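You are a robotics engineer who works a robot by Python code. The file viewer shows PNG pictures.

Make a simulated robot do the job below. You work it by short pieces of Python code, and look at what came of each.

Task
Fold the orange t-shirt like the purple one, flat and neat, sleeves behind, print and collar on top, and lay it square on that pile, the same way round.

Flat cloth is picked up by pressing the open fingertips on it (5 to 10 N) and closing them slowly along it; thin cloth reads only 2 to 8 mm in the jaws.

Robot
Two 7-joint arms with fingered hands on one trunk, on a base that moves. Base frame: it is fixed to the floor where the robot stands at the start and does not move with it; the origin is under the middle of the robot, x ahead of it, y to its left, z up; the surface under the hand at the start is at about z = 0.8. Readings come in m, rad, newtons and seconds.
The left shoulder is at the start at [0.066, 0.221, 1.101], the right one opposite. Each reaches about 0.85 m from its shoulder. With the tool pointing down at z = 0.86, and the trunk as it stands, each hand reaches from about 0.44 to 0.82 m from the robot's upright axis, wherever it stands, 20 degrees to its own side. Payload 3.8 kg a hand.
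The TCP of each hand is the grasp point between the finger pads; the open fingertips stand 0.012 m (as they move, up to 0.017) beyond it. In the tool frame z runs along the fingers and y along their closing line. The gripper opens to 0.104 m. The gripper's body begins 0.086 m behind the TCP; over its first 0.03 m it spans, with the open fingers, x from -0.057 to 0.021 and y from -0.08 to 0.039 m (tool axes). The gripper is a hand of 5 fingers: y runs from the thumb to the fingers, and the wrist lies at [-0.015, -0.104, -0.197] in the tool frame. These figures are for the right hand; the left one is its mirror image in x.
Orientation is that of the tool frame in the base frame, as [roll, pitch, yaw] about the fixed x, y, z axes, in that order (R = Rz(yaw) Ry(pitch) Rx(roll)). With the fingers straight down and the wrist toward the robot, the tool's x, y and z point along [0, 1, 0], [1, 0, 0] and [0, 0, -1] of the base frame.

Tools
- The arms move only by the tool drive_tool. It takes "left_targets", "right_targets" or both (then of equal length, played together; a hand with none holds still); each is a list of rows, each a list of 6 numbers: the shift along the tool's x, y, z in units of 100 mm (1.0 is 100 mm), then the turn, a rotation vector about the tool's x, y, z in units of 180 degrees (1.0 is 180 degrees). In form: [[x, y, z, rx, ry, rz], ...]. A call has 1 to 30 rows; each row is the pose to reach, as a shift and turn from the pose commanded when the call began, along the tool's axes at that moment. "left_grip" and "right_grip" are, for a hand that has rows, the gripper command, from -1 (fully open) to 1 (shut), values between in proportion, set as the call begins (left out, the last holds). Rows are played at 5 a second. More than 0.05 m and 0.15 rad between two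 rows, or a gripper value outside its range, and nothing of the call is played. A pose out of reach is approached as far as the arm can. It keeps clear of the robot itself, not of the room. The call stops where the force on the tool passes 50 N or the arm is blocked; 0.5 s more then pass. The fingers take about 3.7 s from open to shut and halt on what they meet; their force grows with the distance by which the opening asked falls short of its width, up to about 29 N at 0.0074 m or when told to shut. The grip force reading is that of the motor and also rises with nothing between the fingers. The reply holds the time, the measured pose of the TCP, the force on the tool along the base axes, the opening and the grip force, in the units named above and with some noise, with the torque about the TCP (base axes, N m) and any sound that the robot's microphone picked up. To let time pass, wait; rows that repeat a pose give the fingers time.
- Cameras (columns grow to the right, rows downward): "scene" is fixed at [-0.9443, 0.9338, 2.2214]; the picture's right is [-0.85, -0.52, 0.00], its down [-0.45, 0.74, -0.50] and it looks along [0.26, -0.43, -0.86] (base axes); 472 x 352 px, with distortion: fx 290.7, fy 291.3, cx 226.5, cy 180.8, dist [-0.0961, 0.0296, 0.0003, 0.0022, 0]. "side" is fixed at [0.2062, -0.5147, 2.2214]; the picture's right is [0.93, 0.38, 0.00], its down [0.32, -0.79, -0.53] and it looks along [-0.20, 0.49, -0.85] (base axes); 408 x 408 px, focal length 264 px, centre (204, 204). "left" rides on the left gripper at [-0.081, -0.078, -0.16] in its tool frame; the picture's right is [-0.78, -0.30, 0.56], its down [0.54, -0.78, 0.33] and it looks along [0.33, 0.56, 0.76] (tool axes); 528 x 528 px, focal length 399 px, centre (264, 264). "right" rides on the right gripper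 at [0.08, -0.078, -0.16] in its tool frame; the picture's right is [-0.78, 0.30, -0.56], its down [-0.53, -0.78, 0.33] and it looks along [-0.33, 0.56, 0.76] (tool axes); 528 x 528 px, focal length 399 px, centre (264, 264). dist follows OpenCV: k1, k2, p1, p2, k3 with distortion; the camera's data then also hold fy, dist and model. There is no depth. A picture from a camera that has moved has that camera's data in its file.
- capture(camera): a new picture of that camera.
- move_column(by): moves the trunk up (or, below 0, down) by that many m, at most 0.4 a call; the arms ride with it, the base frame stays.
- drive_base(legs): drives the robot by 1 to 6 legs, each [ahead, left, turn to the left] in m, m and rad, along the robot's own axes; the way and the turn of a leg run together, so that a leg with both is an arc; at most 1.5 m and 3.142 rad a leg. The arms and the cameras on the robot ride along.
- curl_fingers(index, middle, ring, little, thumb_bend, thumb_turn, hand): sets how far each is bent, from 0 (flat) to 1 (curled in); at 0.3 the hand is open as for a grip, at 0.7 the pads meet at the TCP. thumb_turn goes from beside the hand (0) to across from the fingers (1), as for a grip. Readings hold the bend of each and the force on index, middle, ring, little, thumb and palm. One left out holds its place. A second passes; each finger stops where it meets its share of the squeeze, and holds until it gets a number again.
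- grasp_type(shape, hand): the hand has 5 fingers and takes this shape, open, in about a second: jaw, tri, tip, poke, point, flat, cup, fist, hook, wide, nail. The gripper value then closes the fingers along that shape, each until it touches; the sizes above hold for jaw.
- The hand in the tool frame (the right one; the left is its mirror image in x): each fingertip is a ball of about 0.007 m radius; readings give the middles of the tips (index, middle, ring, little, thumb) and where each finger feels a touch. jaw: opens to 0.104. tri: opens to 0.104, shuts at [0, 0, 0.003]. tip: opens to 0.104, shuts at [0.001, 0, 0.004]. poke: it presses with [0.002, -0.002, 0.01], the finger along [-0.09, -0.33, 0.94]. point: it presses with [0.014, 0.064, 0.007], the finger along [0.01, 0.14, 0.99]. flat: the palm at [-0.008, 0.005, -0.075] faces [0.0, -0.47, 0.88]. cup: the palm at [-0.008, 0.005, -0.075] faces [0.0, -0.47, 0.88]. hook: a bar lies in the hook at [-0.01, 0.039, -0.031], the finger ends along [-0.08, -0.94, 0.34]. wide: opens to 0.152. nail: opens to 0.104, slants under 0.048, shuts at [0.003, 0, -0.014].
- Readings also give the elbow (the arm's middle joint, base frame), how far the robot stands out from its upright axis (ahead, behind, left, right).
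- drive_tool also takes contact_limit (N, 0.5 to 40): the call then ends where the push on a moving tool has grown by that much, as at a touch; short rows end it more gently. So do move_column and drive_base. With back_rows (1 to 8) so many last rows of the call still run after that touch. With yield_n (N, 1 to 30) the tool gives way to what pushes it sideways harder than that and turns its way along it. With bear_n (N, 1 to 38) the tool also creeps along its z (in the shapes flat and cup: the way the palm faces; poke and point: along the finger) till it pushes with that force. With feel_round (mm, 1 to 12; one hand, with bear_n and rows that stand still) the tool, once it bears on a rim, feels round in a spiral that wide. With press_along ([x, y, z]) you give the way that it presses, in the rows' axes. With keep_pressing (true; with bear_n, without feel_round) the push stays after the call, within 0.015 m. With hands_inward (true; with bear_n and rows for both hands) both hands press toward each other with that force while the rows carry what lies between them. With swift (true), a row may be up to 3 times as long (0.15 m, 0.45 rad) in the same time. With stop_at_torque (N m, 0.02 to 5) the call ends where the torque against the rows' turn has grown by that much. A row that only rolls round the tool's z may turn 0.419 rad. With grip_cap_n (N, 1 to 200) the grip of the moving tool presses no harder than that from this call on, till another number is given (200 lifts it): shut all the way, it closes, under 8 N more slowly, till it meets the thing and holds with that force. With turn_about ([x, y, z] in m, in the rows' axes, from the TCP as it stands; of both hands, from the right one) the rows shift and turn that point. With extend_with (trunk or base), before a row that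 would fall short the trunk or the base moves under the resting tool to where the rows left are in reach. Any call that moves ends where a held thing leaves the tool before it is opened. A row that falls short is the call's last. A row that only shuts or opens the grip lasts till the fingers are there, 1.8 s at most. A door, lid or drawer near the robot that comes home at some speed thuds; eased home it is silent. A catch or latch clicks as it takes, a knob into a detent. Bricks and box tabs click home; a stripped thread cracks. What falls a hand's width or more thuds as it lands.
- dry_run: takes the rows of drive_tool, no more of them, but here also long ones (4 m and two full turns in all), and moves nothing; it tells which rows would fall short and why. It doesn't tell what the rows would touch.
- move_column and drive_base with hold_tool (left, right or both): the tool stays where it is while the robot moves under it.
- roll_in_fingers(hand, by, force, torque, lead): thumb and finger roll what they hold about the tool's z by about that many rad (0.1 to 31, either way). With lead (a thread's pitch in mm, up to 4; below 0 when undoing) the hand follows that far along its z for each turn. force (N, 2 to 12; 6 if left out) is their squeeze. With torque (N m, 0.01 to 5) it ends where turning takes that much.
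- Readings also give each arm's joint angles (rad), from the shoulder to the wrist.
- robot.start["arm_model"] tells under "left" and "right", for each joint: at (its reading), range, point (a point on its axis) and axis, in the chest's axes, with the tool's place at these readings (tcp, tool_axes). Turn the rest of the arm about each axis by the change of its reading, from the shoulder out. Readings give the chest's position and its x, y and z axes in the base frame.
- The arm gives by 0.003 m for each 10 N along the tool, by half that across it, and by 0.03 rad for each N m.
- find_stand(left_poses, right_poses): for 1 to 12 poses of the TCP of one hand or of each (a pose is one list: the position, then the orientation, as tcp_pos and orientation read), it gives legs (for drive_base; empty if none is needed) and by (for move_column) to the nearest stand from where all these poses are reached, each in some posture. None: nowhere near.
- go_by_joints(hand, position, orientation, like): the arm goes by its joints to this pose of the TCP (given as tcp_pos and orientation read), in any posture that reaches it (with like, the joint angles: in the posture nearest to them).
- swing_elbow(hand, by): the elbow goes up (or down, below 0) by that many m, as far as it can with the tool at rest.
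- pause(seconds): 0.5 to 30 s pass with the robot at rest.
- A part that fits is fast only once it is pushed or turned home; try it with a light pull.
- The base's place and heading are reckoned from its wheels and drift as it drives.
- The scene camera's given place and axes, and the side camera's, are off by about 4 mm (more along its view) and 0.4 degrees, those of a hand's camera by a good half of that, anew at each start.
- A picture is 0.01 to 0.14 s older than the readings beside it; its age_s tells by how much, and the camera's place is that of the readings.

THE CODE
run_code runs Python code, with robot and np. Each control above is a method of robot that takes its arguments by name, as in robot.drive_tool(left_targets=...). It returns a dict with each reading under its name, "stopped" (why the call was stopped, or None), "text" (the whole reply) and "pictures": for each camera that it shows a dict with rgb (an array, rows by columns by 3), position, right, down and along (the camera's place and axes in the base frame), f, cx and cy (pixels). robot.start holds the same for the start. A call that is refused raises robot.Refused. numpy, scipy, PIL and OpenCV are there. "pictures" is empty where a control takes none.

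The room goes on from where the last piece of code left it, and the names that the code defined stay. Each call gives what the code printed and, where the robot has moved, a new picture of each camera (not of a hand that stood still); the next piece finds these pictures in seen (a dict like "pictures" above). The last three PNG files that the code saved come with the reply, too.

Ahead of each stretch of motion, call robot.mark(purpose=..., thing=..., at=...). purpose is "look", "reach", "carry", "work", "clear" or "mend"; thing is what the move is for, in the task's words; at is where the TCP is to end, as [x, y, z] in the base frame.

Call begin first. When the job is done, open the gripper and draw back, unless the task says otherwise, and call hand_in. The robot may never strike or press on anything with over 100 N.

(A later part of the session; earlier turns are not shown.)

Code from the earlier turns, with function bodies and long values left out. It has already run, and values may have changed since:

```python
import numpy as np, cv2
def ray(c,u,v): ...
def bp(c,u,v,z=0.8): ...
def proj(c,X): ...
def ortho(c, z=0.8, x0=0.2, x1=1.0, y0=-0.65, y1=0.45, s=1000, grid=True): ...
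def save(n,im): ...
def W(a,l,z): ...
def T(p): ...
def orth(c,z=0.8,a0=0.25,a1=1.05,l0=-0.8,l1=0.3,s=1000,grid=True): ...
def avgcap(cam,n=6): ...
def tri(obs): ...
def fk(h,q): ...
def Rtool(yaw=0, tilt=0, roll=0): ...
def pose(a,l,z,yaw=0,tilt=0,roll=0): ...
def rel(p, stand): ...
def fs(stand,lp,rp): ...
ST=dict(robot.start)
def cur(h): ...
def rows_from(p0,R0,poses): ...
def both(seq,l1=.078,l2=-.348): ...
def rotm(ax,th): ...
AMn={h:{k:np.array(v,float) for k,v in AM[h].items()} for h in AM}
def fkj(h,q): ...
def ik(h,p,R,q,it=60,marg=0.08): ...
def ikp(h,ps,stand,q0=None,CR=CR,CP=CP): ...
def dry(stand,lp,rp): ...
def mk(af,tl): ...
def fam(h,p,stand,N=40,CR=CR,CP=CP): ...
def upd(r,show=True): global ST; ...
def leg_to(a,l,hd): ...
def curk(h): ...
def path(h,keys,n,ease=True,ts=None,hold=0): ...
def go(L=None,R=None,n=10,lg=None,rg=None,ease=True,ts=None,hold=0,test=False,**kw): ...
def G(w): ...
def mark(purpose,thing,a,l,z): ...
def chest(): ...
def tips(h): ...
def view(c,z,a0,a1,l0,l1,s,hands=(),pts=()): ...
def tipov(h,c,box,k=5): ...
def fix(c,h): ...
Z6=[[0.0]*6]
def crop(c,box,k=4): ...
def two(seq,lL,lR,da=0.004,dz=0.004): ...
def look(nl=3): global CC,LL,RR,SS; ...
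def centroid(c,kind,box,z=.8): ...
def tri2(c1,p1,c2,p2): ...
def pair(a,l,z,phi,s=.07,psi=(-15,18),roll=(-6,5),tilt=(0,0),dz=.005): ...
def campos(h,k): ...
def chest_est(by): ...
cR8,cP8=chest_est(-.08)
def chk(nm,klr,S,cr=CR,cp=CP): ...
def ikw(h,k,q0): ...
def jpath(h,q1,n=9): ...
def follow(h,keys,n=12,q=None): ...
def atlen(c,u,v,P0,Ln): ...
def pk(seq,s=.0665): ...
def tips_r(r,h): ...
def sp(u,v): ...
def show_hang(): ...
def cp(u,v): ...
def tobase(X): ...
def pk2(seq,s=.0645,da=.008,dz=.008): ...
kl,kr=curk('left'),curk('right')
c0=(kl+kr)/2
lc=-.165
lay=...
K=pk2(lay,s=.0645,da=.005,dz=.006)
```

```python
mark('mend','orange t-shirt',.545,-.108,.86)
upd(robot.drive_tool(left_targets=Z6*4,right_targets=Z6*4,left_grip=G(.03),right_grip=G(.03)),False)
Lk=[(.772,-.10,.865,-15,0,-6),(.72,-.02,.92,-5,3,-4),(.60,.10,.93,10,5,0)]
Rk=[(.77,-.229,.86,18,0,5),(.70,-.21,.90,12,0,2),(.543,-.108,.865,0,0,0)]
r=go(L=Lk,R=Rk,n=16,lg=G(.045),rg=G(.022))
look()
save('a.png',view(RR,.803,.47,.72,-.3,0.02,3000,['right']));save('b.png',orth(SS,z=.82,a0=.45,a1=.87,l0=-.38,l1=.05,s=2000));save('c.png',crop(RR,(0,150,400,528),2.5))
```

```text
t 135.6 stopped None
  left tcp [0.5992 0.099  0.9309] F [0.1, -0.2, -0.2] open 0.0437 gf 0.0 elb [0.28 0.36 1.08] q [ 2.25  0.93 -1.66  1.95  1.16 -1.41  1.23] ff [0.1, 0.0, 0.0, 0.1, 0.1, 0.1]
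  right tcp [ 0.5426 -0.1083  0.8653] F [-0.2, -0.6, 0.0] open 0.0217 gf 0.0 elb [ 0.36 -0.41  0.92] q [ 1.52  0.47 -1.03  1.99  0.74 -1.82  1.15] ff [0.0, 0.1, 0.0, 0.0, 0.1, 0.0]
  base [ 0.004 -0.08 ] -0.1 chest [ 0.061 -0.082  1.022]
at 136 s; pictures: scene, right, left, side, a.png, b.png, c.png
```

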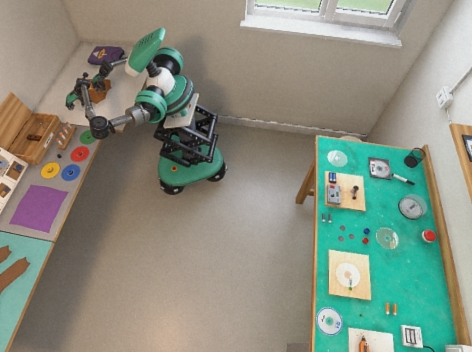

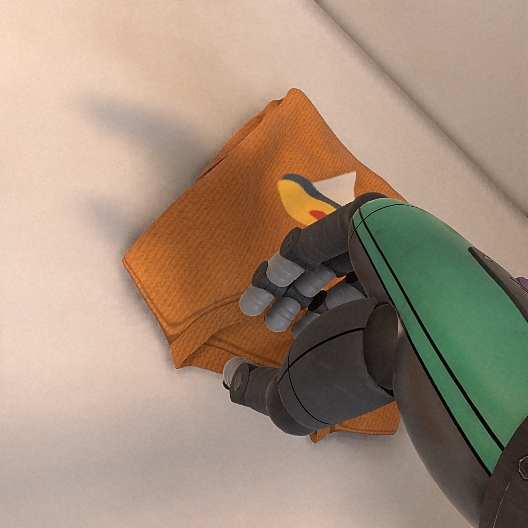

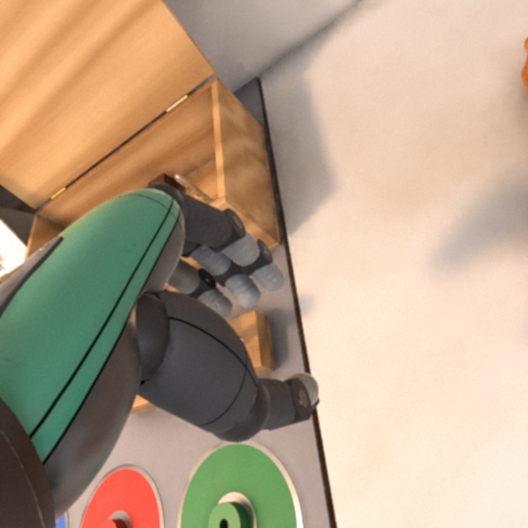

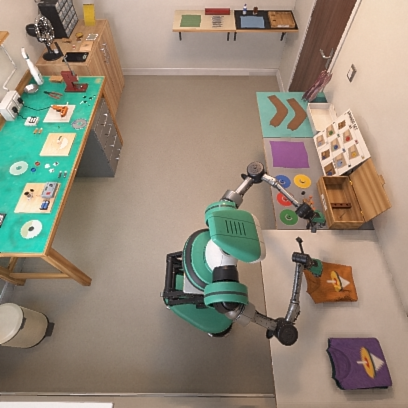

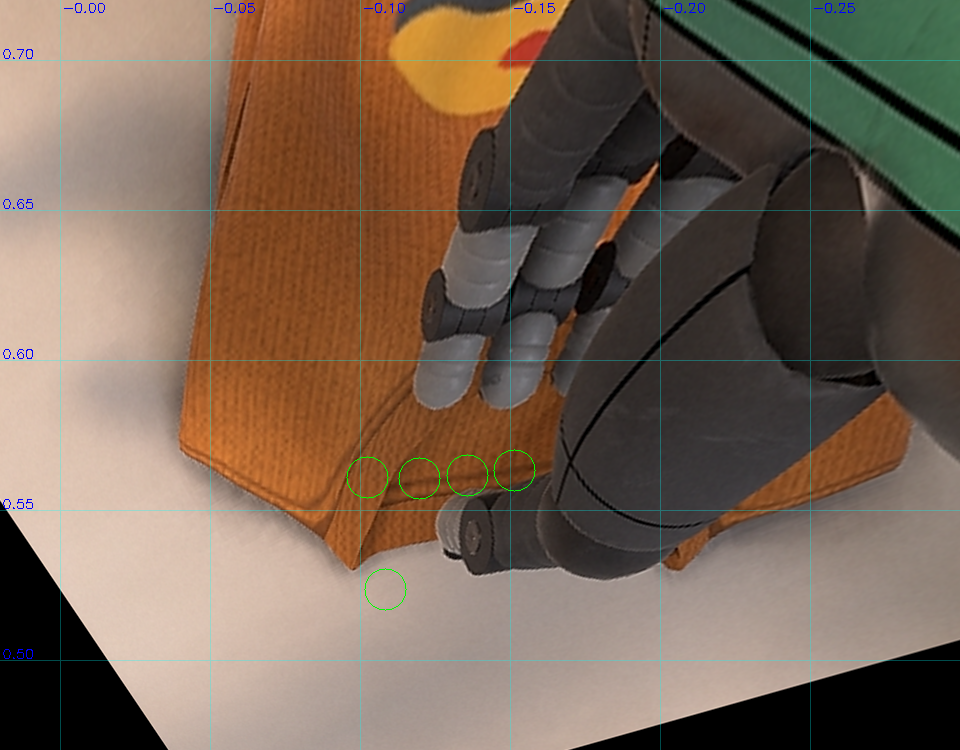

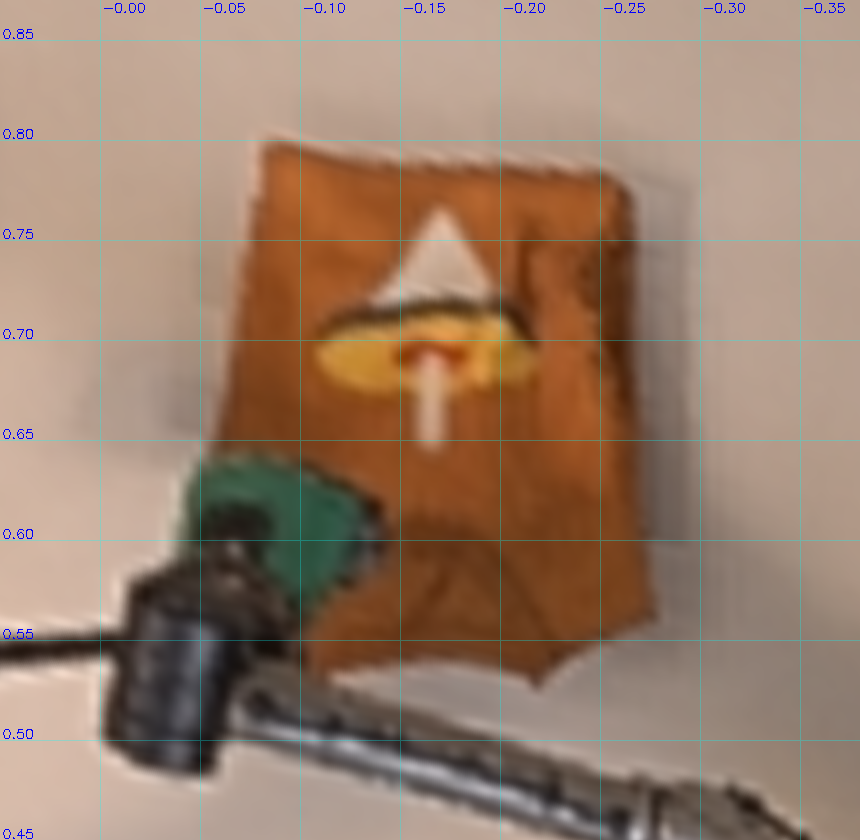

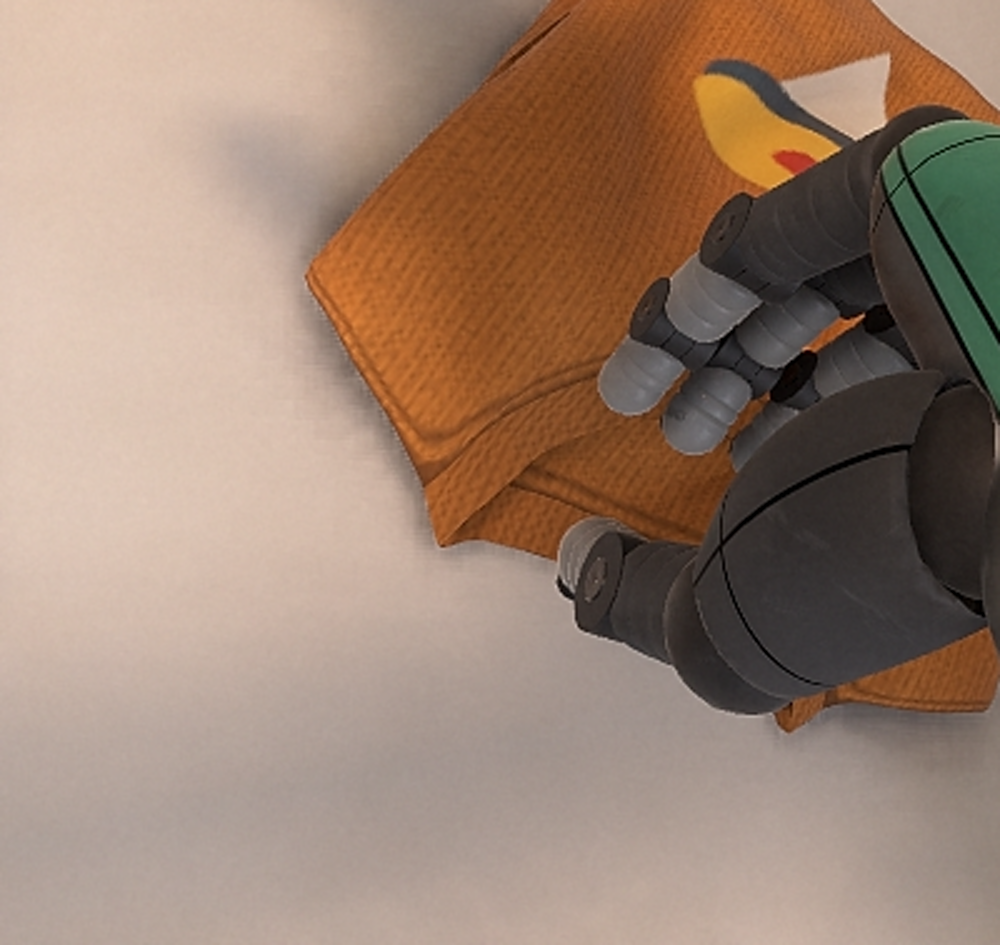

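```python
import inspect,time
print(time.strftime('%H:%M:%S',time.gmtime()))
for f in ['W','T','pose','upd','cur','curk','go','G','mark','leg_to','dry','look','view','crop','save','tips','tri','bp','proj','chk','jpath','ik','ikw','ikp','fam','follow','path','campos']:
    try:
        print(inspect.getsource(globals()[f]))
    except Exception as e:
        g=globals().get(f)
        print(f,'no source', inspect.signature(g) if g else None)
look()
save('s',view(SS,0.805,0.28,1.02,-0.75,0.25,1000))
save('l',LL['rgb']); save('r',RR['rgb'])
```

```text
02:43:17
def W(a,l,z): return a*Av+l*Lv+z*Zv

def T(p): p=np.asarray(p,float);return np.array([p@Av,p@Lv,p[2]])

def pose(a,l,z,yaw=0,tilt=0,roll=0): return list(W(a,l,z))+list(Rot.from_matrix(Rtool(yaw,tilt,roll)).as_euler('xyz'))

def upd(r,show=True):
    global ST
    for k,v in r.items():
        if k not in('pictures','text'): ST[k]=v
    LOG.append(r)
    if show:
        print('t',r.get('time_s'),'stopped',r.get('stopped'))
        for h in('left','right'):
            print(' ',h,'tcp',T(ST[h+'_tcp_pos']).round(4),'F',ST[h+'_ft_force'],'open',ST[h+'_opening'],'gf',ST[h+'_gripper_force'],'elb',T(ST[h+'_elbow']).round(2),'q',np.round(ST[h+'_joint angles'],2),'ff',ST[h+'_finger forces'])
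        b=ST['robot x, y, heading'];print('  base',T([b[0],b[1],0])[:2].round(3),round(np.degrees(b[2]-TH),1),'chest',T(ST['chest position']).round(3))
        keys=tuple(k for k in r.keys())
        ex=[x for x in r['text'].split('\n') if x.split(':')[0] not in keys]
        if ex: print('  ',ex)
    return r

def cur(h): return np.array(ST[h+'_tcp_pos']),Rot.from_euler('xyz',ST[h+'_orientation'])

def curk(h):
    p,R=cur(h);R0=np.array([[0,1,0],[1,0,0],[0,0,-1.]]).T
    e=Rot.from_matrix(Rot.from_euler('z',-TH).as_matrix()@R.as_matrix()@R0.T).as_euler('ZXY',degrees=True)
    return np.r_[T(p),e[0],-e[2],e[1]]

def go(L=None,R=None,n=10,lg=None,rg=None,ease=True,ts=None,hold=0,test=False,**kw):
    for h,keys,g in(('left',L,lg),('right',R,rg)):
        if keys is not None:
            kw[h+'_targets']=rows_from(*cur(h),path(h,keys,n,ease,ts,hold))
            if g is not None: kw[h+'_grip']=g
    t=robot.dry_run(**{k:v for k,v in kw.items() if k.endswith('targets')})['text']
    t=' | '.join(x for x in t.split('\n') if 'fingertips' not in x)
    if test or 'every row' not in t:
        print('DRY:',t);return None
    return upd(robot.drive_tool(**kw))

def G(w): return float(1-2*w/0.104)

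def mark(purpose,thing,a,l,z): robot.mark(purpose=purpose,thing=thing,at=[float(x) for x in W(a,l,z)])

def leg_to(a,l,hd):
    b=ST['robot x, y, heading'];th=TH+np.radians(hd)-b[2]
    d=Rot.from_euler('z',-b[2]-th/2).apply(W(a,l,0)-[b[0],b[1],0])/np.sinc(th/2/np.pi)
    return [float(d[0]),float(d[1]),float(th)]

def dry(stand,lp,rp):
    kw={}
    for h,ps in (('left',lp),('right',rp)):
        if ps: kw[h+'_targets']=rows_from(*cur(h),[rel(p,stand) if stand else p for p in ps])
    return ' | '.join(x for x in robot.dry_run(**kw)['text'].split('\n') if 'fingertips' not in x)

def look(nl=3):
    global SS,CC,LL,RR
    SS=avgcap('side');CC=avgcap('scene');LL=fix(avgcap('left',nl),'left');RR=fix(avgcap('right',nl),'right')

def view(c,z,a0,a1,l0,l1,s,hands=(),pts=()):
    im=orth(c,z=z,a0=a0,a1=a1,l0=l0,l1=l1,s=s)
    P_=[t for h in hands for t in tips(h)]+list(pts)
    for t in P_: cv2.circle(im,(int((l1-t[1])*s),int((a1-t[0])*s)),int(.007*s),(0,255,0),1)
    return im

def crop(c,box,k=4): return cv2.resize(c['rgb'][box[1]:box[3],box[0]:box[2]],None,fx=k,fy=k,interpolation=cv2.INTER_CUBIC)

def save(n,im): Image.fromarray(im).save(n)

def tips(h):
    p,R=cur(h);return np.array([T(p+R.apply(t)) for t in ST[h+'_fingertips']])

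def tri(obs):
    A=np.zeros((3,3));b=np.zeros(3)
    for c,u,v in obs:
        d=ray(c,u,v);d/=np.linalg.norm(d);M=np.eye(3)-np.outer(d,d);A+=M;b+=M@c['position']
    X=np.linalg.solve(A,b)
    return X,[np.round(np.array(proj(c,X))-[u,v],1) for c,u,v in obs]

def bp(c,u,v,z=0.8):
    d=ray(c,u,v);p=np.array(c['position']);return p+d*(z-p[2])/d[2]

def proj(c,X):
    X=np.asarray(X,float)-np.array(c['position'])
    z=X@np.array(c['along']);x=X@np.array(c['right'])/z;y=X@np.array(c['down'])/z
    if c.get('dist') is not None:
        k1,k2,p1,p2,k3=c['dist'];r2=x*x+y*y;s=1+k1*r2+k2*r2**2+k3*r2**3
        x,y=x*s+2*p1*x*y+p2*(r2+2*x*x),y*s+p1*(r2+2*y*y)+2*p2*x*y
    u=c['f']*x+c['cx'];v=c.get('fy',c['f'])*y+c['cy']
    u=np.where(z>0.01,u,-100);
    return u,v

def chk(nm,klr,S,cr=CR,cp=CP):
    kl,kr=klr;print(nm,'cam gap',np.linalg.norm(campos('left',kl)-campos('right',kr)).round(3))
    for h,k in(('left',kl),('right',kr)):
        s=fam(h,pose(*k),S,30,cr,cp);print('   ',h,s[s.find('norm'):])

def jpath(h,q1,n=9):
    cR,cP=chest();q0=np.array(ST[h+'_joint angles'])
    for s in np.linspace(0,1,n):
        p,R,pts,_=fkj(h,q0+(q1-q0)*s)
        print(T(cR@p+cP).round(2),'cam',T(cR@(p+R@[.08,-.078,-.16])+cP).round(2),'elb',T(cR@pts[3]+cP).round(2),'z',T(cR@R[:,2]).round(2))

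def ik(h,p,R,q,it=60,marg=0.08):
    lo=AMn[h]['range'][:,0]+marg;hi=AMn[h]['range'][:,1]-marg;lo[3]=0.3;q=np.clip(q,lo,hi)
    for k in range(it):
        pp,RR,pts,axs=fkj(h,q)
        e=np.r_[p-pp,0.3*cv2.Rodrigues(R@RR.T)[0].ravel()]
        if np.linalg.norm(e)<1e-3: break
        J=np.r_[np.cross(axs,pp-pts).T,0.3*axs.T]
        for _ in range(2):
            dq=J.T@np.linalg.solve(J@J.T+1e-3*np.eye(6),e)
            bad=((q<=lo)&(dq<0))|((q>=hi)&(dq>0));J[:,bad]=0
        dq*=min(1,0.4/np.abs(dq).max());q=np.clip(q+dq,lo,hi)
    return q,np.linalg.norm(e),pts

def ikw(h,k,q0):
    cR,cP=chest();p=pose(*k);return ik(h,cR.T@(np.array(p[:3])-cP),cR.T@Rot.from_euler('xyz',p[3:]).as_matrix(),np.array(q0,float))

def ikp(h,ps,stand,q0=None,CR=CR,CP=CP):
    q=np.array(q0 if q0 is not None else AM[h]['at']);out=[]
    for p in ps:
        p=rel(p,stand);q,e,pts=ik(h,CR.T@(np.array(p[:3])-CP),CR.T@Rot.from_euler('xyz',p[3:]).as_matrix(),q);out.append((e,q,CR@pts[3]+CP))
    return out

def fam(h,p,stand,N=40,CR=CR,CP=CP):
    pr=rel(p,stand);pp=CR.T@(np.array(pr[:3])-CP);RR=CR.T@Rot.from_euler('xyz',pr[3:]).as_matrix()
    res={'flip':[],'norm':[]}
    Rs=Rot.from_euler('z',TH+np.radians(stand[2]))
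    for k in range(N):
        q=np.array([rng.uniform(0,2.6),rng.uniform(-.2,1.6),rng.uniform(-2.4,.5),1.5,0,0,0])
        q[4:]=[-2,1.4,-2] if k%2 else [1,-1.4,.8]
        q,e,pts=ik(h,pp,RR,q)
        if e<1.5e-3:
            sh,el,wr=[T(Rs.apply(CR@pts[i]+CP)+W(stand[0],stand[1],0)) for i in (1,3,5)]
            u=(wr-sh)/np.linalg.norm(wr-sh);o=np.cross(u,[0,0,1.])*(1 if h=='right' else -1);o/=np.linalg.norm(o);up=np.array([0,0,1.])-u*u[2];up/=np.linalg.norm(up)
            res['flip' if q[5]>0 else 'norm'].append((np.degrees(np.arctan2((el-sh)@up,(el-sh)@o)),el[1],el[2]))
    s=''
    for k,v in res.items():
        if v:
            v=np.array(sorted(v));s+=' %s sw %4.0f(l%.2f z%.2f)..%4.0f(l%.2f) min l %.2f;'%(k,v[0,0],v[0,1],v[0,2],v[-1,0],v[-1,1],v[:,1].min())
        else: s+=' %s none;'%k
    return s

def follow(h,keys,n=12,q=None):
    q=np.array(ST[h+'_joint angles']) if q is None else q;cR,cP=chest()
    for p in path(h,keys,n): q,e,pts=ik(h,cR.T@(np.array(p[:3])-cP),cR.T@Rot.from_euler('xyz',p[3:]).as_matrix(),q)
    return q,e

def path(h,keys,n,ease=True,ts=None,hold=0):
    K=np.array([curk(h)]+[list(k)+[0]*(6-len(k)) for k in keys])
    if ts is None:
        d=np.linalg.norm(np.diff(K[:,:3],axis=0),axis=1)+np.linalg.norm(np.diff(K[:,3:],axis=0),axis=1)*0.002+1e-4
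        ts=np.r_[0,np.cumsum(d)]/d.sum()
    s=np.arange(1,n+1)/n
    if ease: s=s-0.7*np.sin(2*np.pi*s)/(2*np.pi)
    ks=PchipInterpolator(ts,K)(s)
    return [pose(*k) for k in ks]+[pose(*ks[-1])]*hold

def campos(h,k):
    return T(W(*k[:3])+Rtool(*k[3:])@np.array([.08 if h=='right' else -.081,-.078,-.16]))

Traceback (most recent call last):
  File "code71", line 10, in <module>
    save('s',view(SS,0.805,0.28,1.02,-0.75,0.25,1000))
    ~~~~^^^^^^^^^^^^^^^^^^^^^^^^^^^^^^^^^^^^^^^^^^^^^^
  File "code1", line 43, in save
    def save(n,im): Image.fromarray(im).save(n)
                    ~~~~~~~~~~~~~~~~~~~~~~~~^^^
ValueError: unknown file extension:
at 136 s; pictures: none, as the robot has not moved
```

```python
save('s.png',view(SS,0.805,0.28,1.02,-0.75,0.25,1000))
save('l.png',np.hstack([LL['rgb'],RR['rgb']])); save('r.png',view(CC,0.805,0.28,1.02,-0.75,0.25,1000))
```

```text
at 136 s; pictures: s.png, l.png, r.png
```

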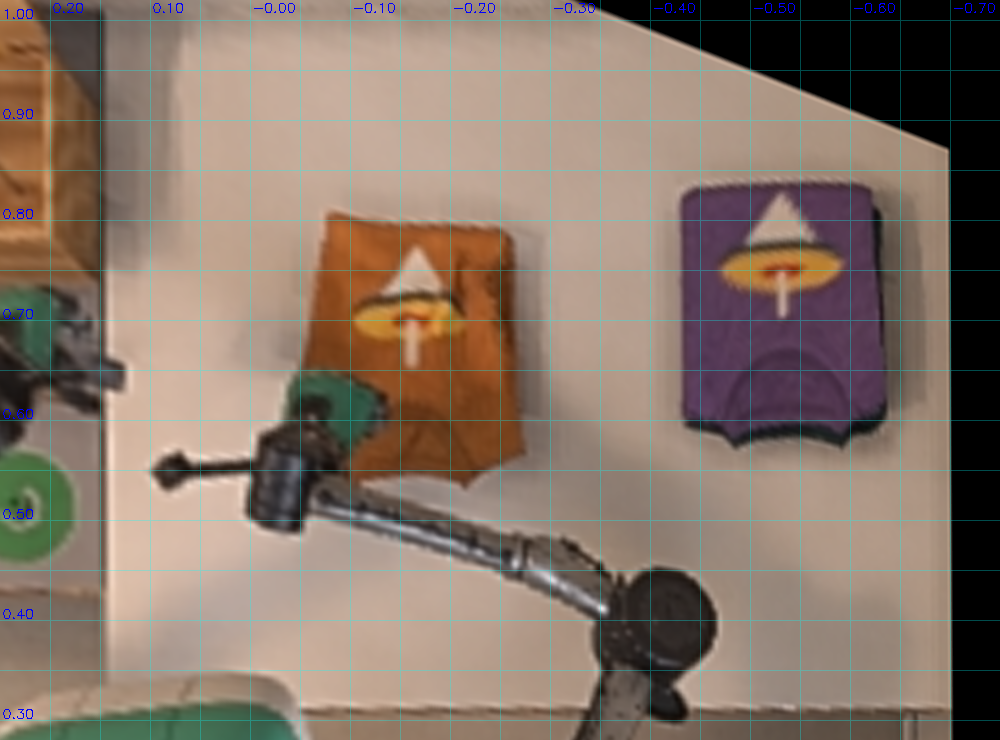

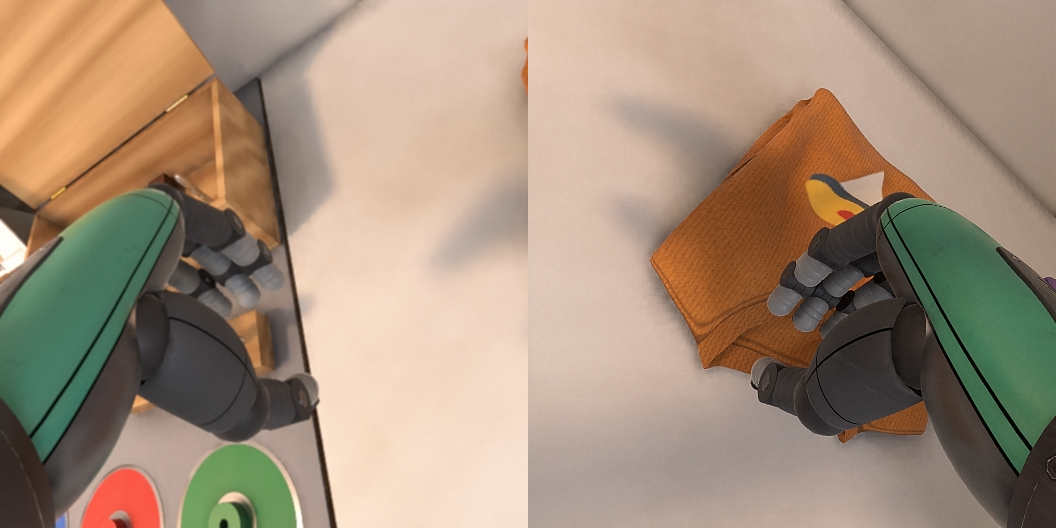

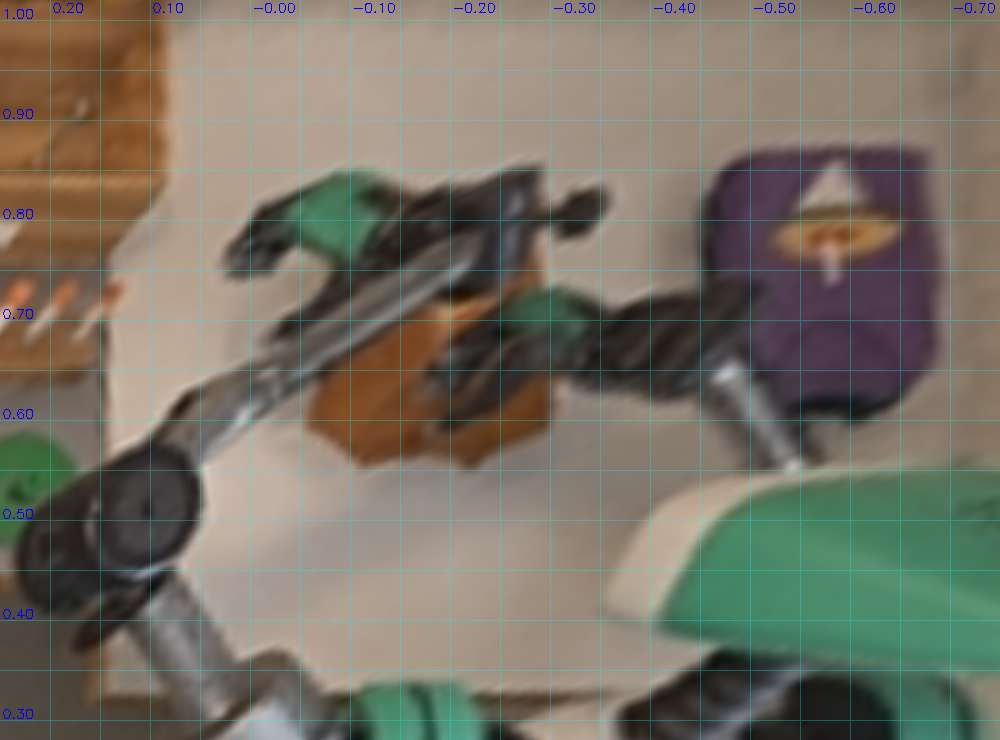

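```python
print(curk('right').round(3),curk('left').round(3)); print(tips('right').round(3))
save('a.png',view(RR,0.800,0.46,0.70,-0.24,0.04,3500,hands=('right',)))
save('b.png',crop(RR,(100,200,420,470),3))
print(ST.keys())
```

```text
[ 0.543 -0.108  0.865  0.385 -0.206  0.115] [ 0.599  0.099  0.931 10.297  4.732  0.   ]
[[ 0.561 -0.102  0.862]
 [ 0.56  -0.12   0.861]
 [ 0.562 -0.136  0.865]
 [ 0.563 -0.152  0.877]
 [ 0.524 -0.109  0.863]]
dict_keys(['stopped', 'text', 'time_s', 'left_tcp_pos', 'left_orientation', 'left_ft_force', 'left_moment', 'left_opening', 'left_gripper_force', 'left_shape', 'left_bend', 'left_finger forces', 'left_fingertips', 'left_joint angles', 'left_elbow', 'right_tcp_pos', 'right_orientation', 'right_ft_force', 'right_moment', 'right_opening', 'right_gripper_force', 'right_shape', 'right_bend', 'right_finger forces', 'right_fingertips', 'right_joint angles', 'right_elbow', 'trunk travel left (down, up)', 'robot x, y, heading', 'stands out', 'chest position', 'chest axes', 'pictures', 'arm_model', "left joints allow a turn about the tool's z of", "right joints allow a turn about the tool's z of", 'left_mean force', 'right_mean force', 'right hand out of reach, approached as far as the arm can'])
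at 136 s; pictures: a.png, b.png
```

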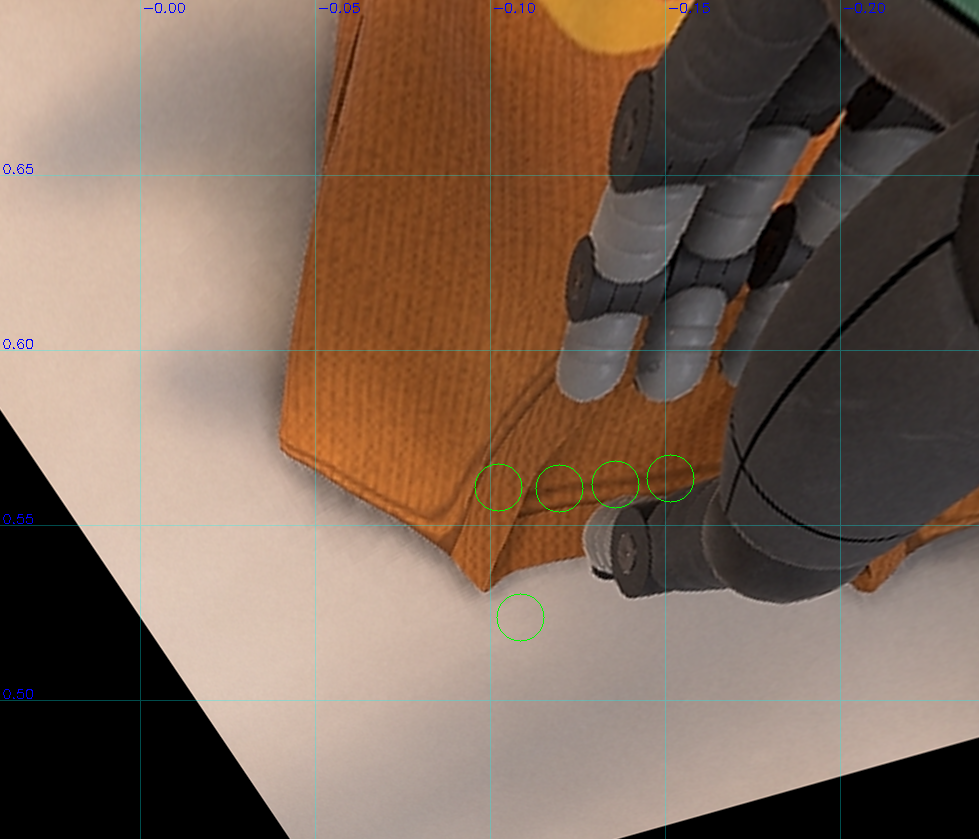

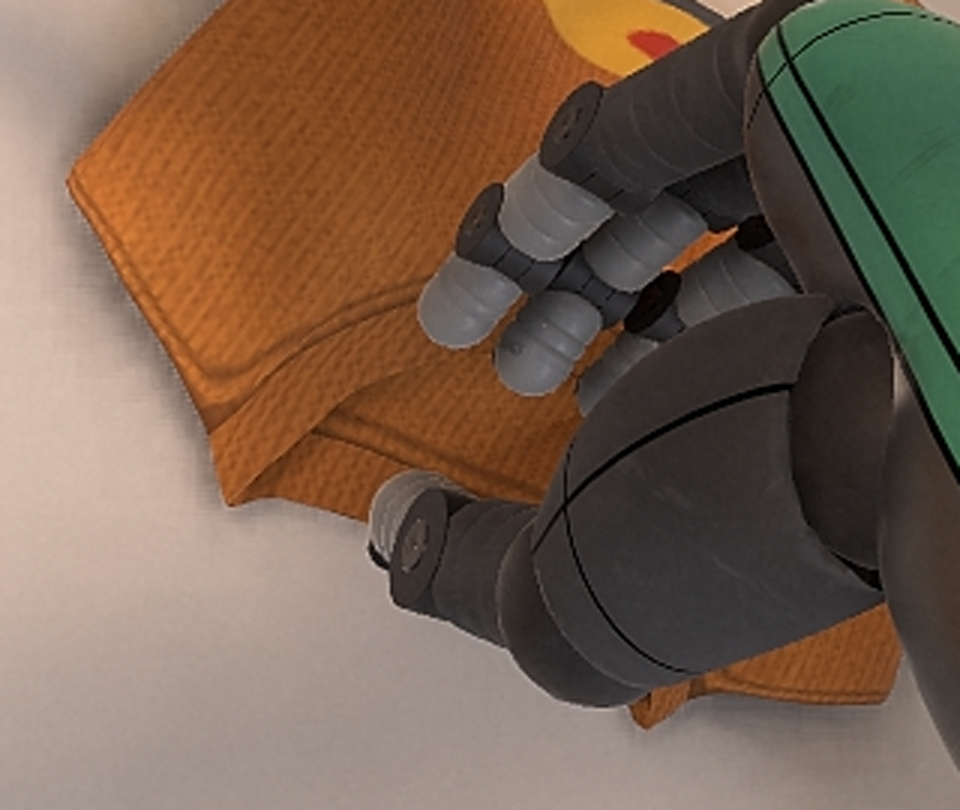

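```python
S0=(0.004,-0.08,0)
for yaw in(-40,-50,-60,-70):
    print(yaw,go(R=[(0.556,-0.117,0.812,yaw,0,0)],n=10,test=True))
    q,e=follow('right',[(0.556,-0.117,0.812,yaw,0,0)]);print(q.round(2),round(e,4))
    print('  R',fam('right',pose(0.556,-0.117,0.812,yaw,0,0),S0,30,cR8,cP8))
    print('  L',fam('left',pose(0.60,-0.075,0.815,-yaw,0,0),S0,30,cR8,cP8))
print(AMn['right']['range'].round(2),AMn['left']['range'].round(2))
print(np.round(ST['right_joint angles'],2),np.round(ST['left_joint angles'],2),T(ST['left_elbow']),ST['trunk travel left (down, up)'])
```

```text
DRY: every row is in reach
-40 None
[ 1.82  0.36 -1.5   1.77  0.92 -1.93  1.97] 0.0003
  R  flip sw   -6(l-0.38 z0.99)..  11(l-0.38) min l -0.38; norm sw   -6(l-0.38 z0.99)..  20(l-0.37) min l -0.38;
  L  flip sw  -14(l0.17 z0.97)..  19(l0.17) min l 0.17; norm sw  -14(l0.17 z0.97)..  14(l0.17) min l 0.17;
DRY: every row is in reach
-50 None
[ 1.93  0.31 -1.61  1.69  1.08 -1.93  2.16] 0.0003
  R  flip sw    2(l-0.36 z1.02)..   9(l-0.36) min l -0.36; norm sw    2(l-0.36 z1.02)..  15(l-0.36) min l -0.36;
  L  flip sw   -4(l0.16 z1.00)..  14(l0.15) min l 0.15; norm sw   -4(l0.16 z1.00)..  17(l0.15) min l 0.15;
DRY: every row is in reach
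-60 None
[ 2.01  0.25 -1.71  1.6   1.23 -1.93  2.33] 0.0003
  R  flip sw    8(l-0.35 z1.04)..  30(l-0.32) min l -0.35; norm sw    8(l-0.35 z1.04)..  13(l-0.34) min l -0.35;
  L  flip sw    3(l0.14 z1.02)..  13(l0.13) min l 0.13; norm sw    3(l0.14 z1.02)..  28(l0.12) min l 0.12;
DRY: every row is in reach
-70 None
[ 2.07  0.18 -1.78  1.5   1.37 -1.93  2.47] 0.0003
  R  flip sw   14(l-0.33 z1.06)..  18(l-0.32) min l -0.33; norm sw   14(l-0.33 z1.06)..  26(l-0.32) min l -0.33;
  L  flip sw   10(l0.12 z1.04)..  24(l0.11) min l 0.11; norm sw   10(l0.12 z1.04)..  17(l0.12) min l 0.12;
[[-1.15  2.97]
 [-0.4   2.57]
 [-2.57  2.57]
 [ 0.03  2.51]
 [-2.86  2.86]
 [-2.01  2.01]
 [-3.    3.  ]] [[-1.15  2.97]
 [-0.4   2.57]
 [-2.57  2.57]
 [ 0.03  2.51]
 [-2.86  2.86]
 [-2.01  2.01]
 [-3.    3.  ]]
[ 1.52  0.47 -1.03  1.99  0.74 -1.82  1.15] [ 2.25  0.93 -1.66  1.95  1.16 -1.41  1.23] [0.28447651 0.35579927 1.0769    ] [-0.107, 0.35]
at 136 s; pictures: scene, side
```

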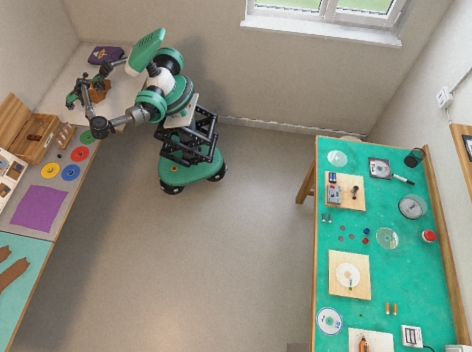

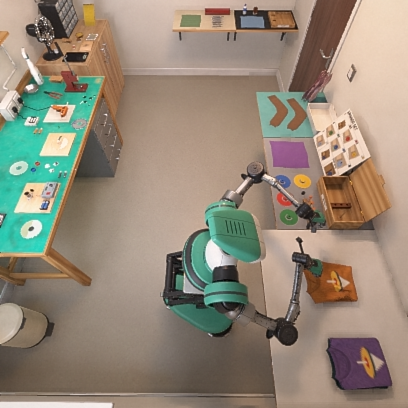

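```python
mark('mend','orange t-shirt: take the collar tip to open out the too-wide fold',0.556,-0.117,0.809)
r=go(R=[(0.552,-0.114,0.845,-38,0,0),(0.556,-0.117,0.820,-50,0,0)],n=10,rg=G(0.034))
print(tips('right').round(3))
look()
save('a.png',view(RR,0.800,0.46,0.70,-0.24,0.04,3500,hands=('right',)))
save('b.png',crop(RR,(100,200,420,470),3))
```

```text
Traceback (most recent call last):
  File "code75", line 2, in <module>
    r=go(R=[(0.552,-0.114,0.845,-38,0,0),(0.556,-0.117,0.820,-50,0,0)],n=10,rg=G(0.034))
  File "code12", line 44, in go
    return upd(robot.drive_tool(**kw))
               ~~~~~~~~~~~~~~~~^^^^^^
Refused: row 5 steps farther than a row can; nothing moved
at 136 s; pictures: scene, side
```

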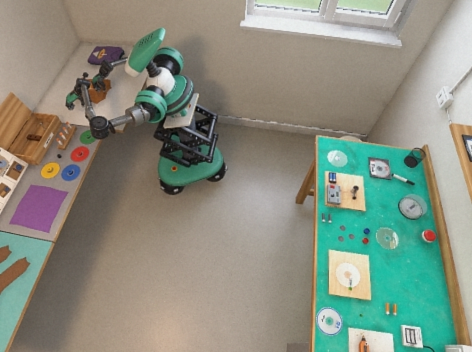

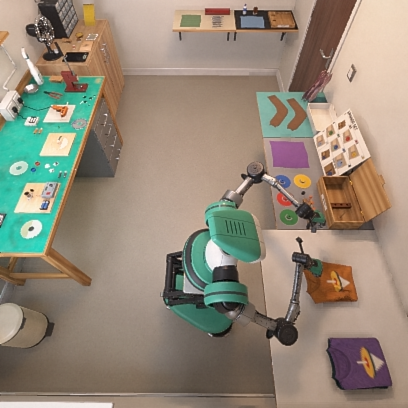

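```python
r=go(R=[(0.552,-0.114,0.845,-38,0,0),(0.556,-0.117,0.820,-50,0,0)],n=13,rg=G(0.034))
print(tips('right').round(3))
look()
save('a.png',view(RR,0.800,0.46,0.70,-0.24,0.04,3500,hands=('right',)))
save('b.png',crop(RR,(100,200,420,470),3))
```

```text
t 138.7 stopped None
  left tcp [0.5992 0.099  0.9304] F [0.3, 0.0, -0.1] open 0.0437 gf 0.1 elb [0.28 0.36 1.08] q [ 2.25  0.93 -1.66  1.95  1.16 -1.41  1.23] ff [0.0, 0.0, 0.0, 0.0, 0.1, 0.0]
  right tcp [ 0.5555 -0.1171  0.8199] F [0.1, -0.2, -0.1] open 0.0335 gf 0.0 elb [ 0.39 -0.36  1.01] q [ 1.9   0.31 -1.56  1.69  1.05 -1.97  2.14] ff [0.0, 0.0, 0.0, 0.0, 0.0, 0.0]
  base [ 0.004 -0.08 ] -0.1 chest [ 0.06  -0.082  1.022]
[[ 0.576 -0.132  0.816]
 [ 0.563 -0.142  0.816]
 [ 0.55  -0.153  0.82 ]
 [ 0.54  -0.165  0.832]
 [ 0.54  -0.099  0.817]]
at 139 s; pictures: scene, right, side, a.png, b.png
```

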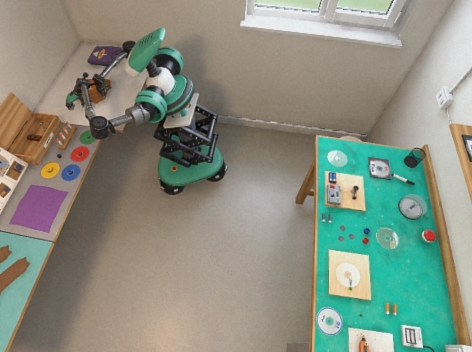

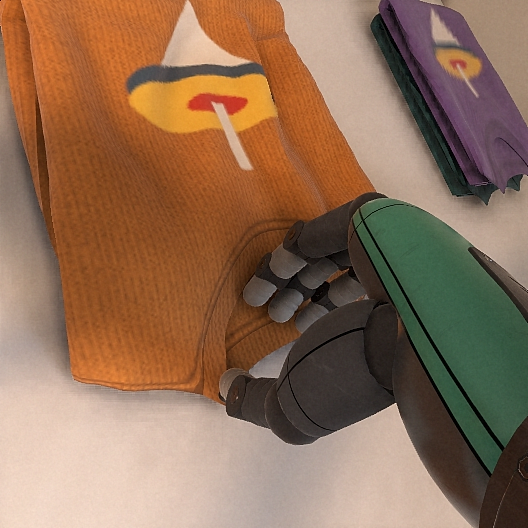

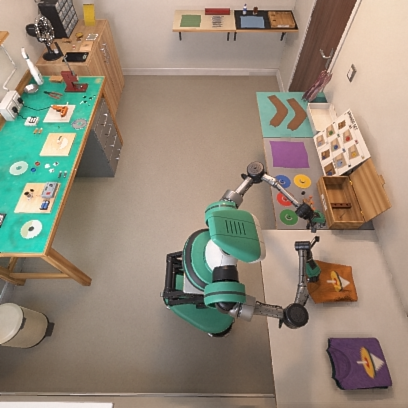

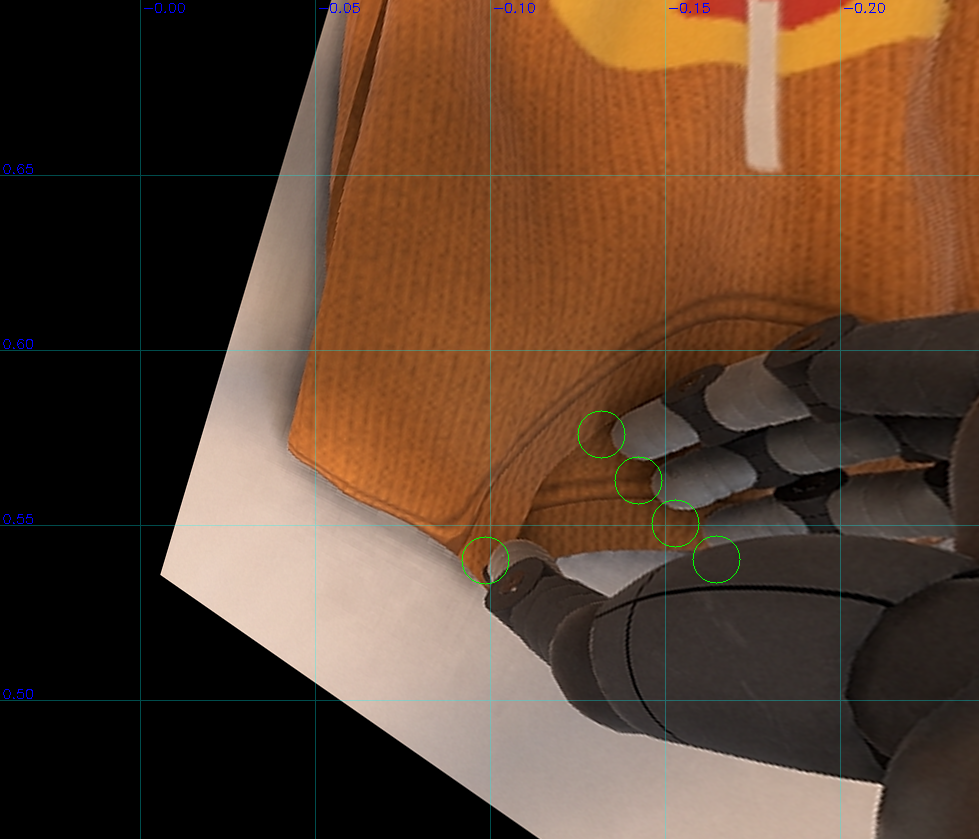

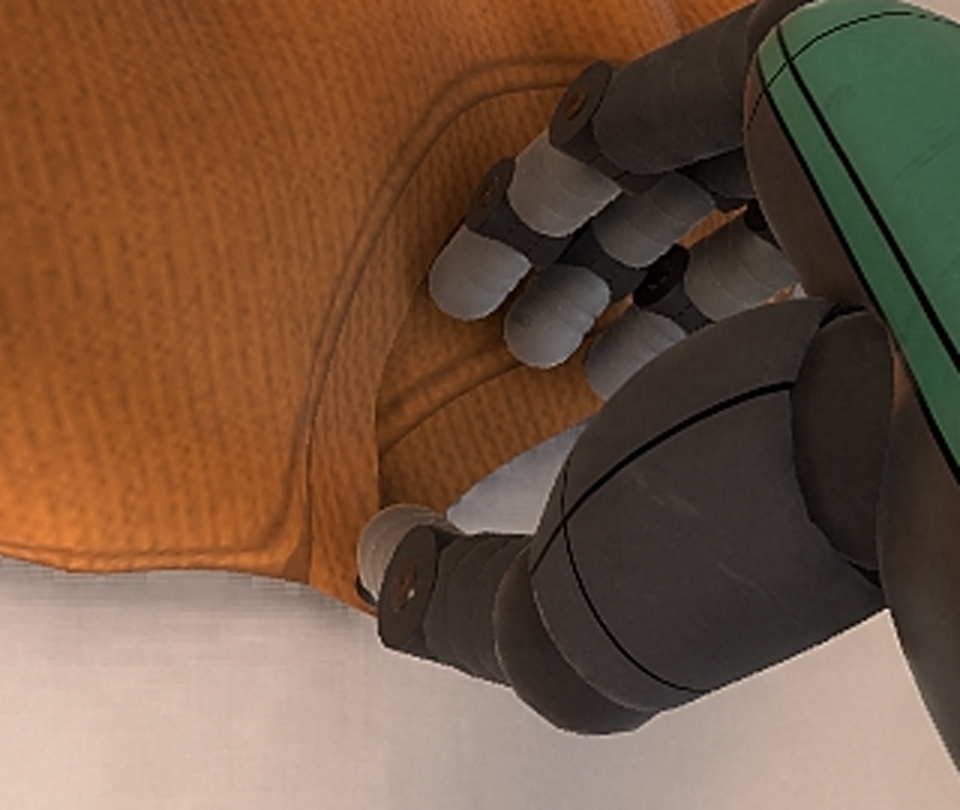

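```python
r=upd(robot.drive_tool(right_targets=Z6*5,bear_n=7))
r=upd(robot.drive_tool(right_targets=Z6*8,right_grip=1,bear_n=7))
look()
save('b.png',crop(RR,(100,200,420,470),3))
```

```text
t 140.1 stopped None
  left tcp [0.5987 0.099  0.9305] F [0.1, 0.0, -0.1] open 0.0437 gf 0.0 elb [0.28 0.36 1.08] q [ 2.25  0.93 -1.66  1.95  1.16 -1.41  1.23] ff [0.0, 0.0, 0.0, 0.0, 0.0, 0.0]
  right tcp [ 0.5561 -0.1172  0.8091] F [0.4, -0.3, 6.6] open 0.0341 gf 0.1 elb [ 0.39 -0.36  1.01] q [ 1.88  0.31 -1.57  1.69  1.03 -1.95  2.15] ff [0.0, 0.1, 0.1, 0.1, 0.0, 0.0]
  base [ 0.004 -0.08 ] -0.1 chest [ 0.06  -0.081  1.023]
t 143.9 stopped None
  left tcp [0.5986 0.0991 0.9309] F [0.1, -0.2, -0.1] open 0.0437 gf 0.0 elb [0.28 0.36 1.08] q [ 2.25  0.93 -1.66  1.95  1.16 -1.41  1.23] ff [0.1, 0.0, 0.1, 0.0, 0.0, 0.0]
  right tcp [ 0.5562 -0.117   0.8083] F [1.7, 0.6, 7.5] open 0.0 gf 29.1 elb [ 0.39 -0.36  1.01] q [ 1.88  0.31 -1.57  1.69  1.03 -1.95  2.15] ff [0.0, 0.0, 0.0, 0.1, 0.1, 0.0]
  base [ 0.004 -0.08 ] -0.1 chest [ 0.059 -0.082  1.022]
at 144 s; pictures: scene, right, side, b.png
```

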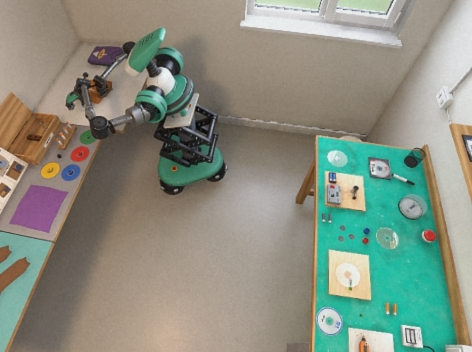

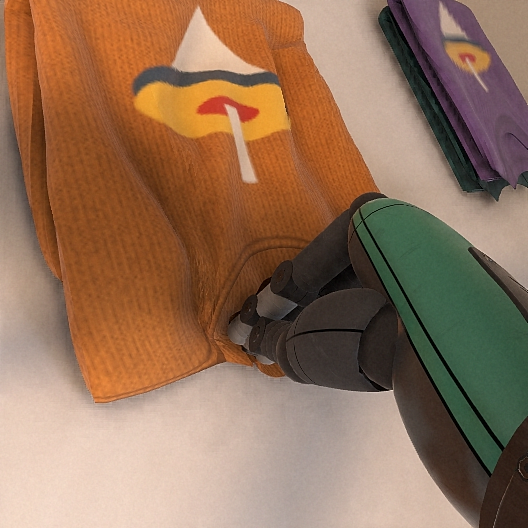

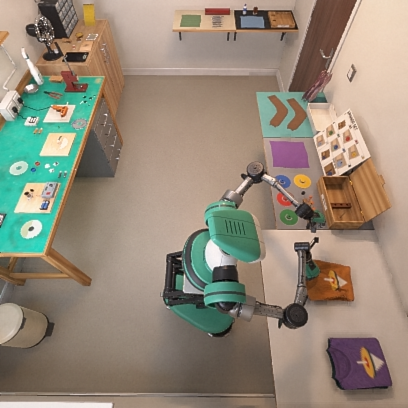

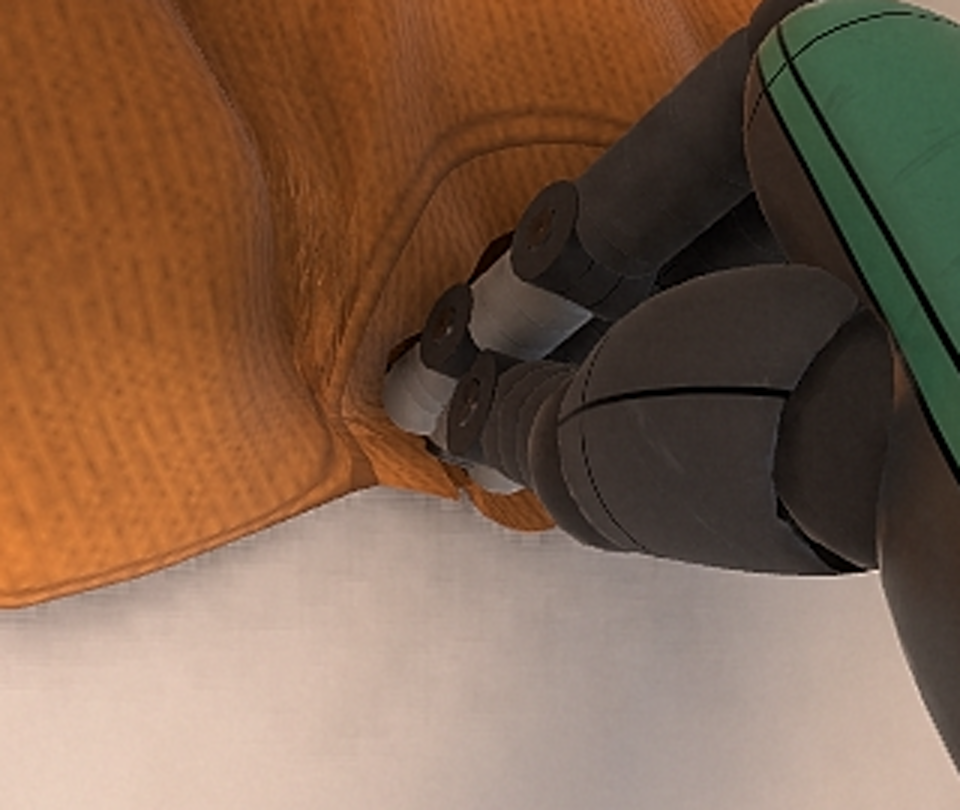

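```python
mark('mend','orange t-shirt: lift the collar end to lay the hem bare',0.74,-0.21,1.0)
print(go(R=[(0.56,-0.119,0.85,-48,4,0),(0.60,-0.135,0.93,-30,15,5),(0.74,-0.21,1.0,15,30,20)],n=20,test=True))
r=go(R=[(0.559,-0.118,0.845,-48,4,0),(0.575,-0.125,0.895,-40,12,2)],n=8)
look()
```

```text
DRY: every row is in reach
None
t 146.0 stopped None
  left tcp [0.5988 0.0991 0.931 ] F [0.1, -0.2, -0.1] open 0.0437 gf 0.1 elb [0.28 0.36 1.08] q [ 2.25  0.93 -1.66  1.95  1.17 -1.42  1.22] ff [0.0, 0.0, 0.0, 0.1, 0.0, 0.1]
  right tcp [ 0.575  -0.1251  0.8921] F [0.1, -0.2, -0.2] open 0.0 gf 2.9 elb [ 0.36 -0.36  1.12] q [ 2.32  0.3  -1.84  1.77  1.2  -1.78  2.09] ff [0.0, 0.0, 0.0, 0.1, 0.0, 0.0]
  base [ 0.004 -0.08 ] -0.1 chest [ 0.061 -0.082  1.02 ]
at 146 s; pictures: scene, right, side
```

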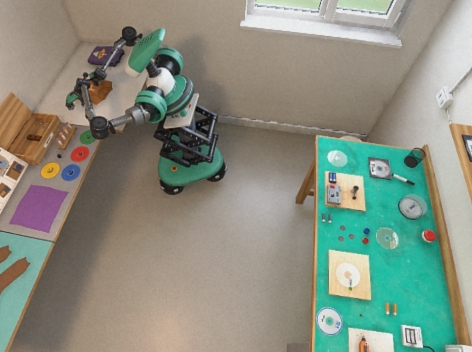

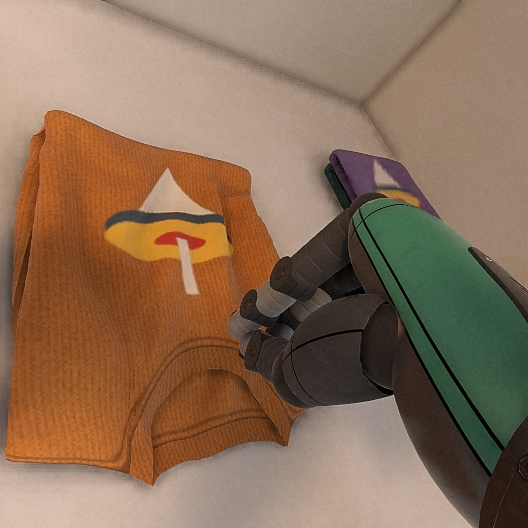

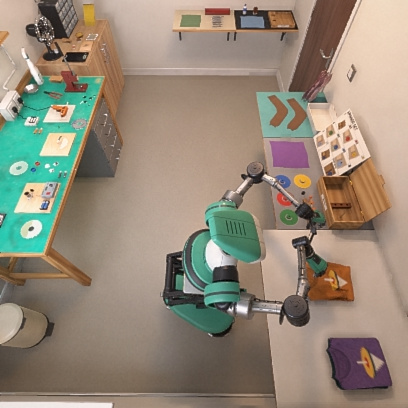

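```python
save('a.png',view(RR,0.802,0.46,0.86,-0.32,0.04,2600))
save('s.png',view(SS,0.805,0.40,0.9,-0.7,0.1,1300))
save('b.png',crop(RR,(0,80,330,528),2.4))
```

```text
at 146 s; pictures: a.png, s.png, b.png
```

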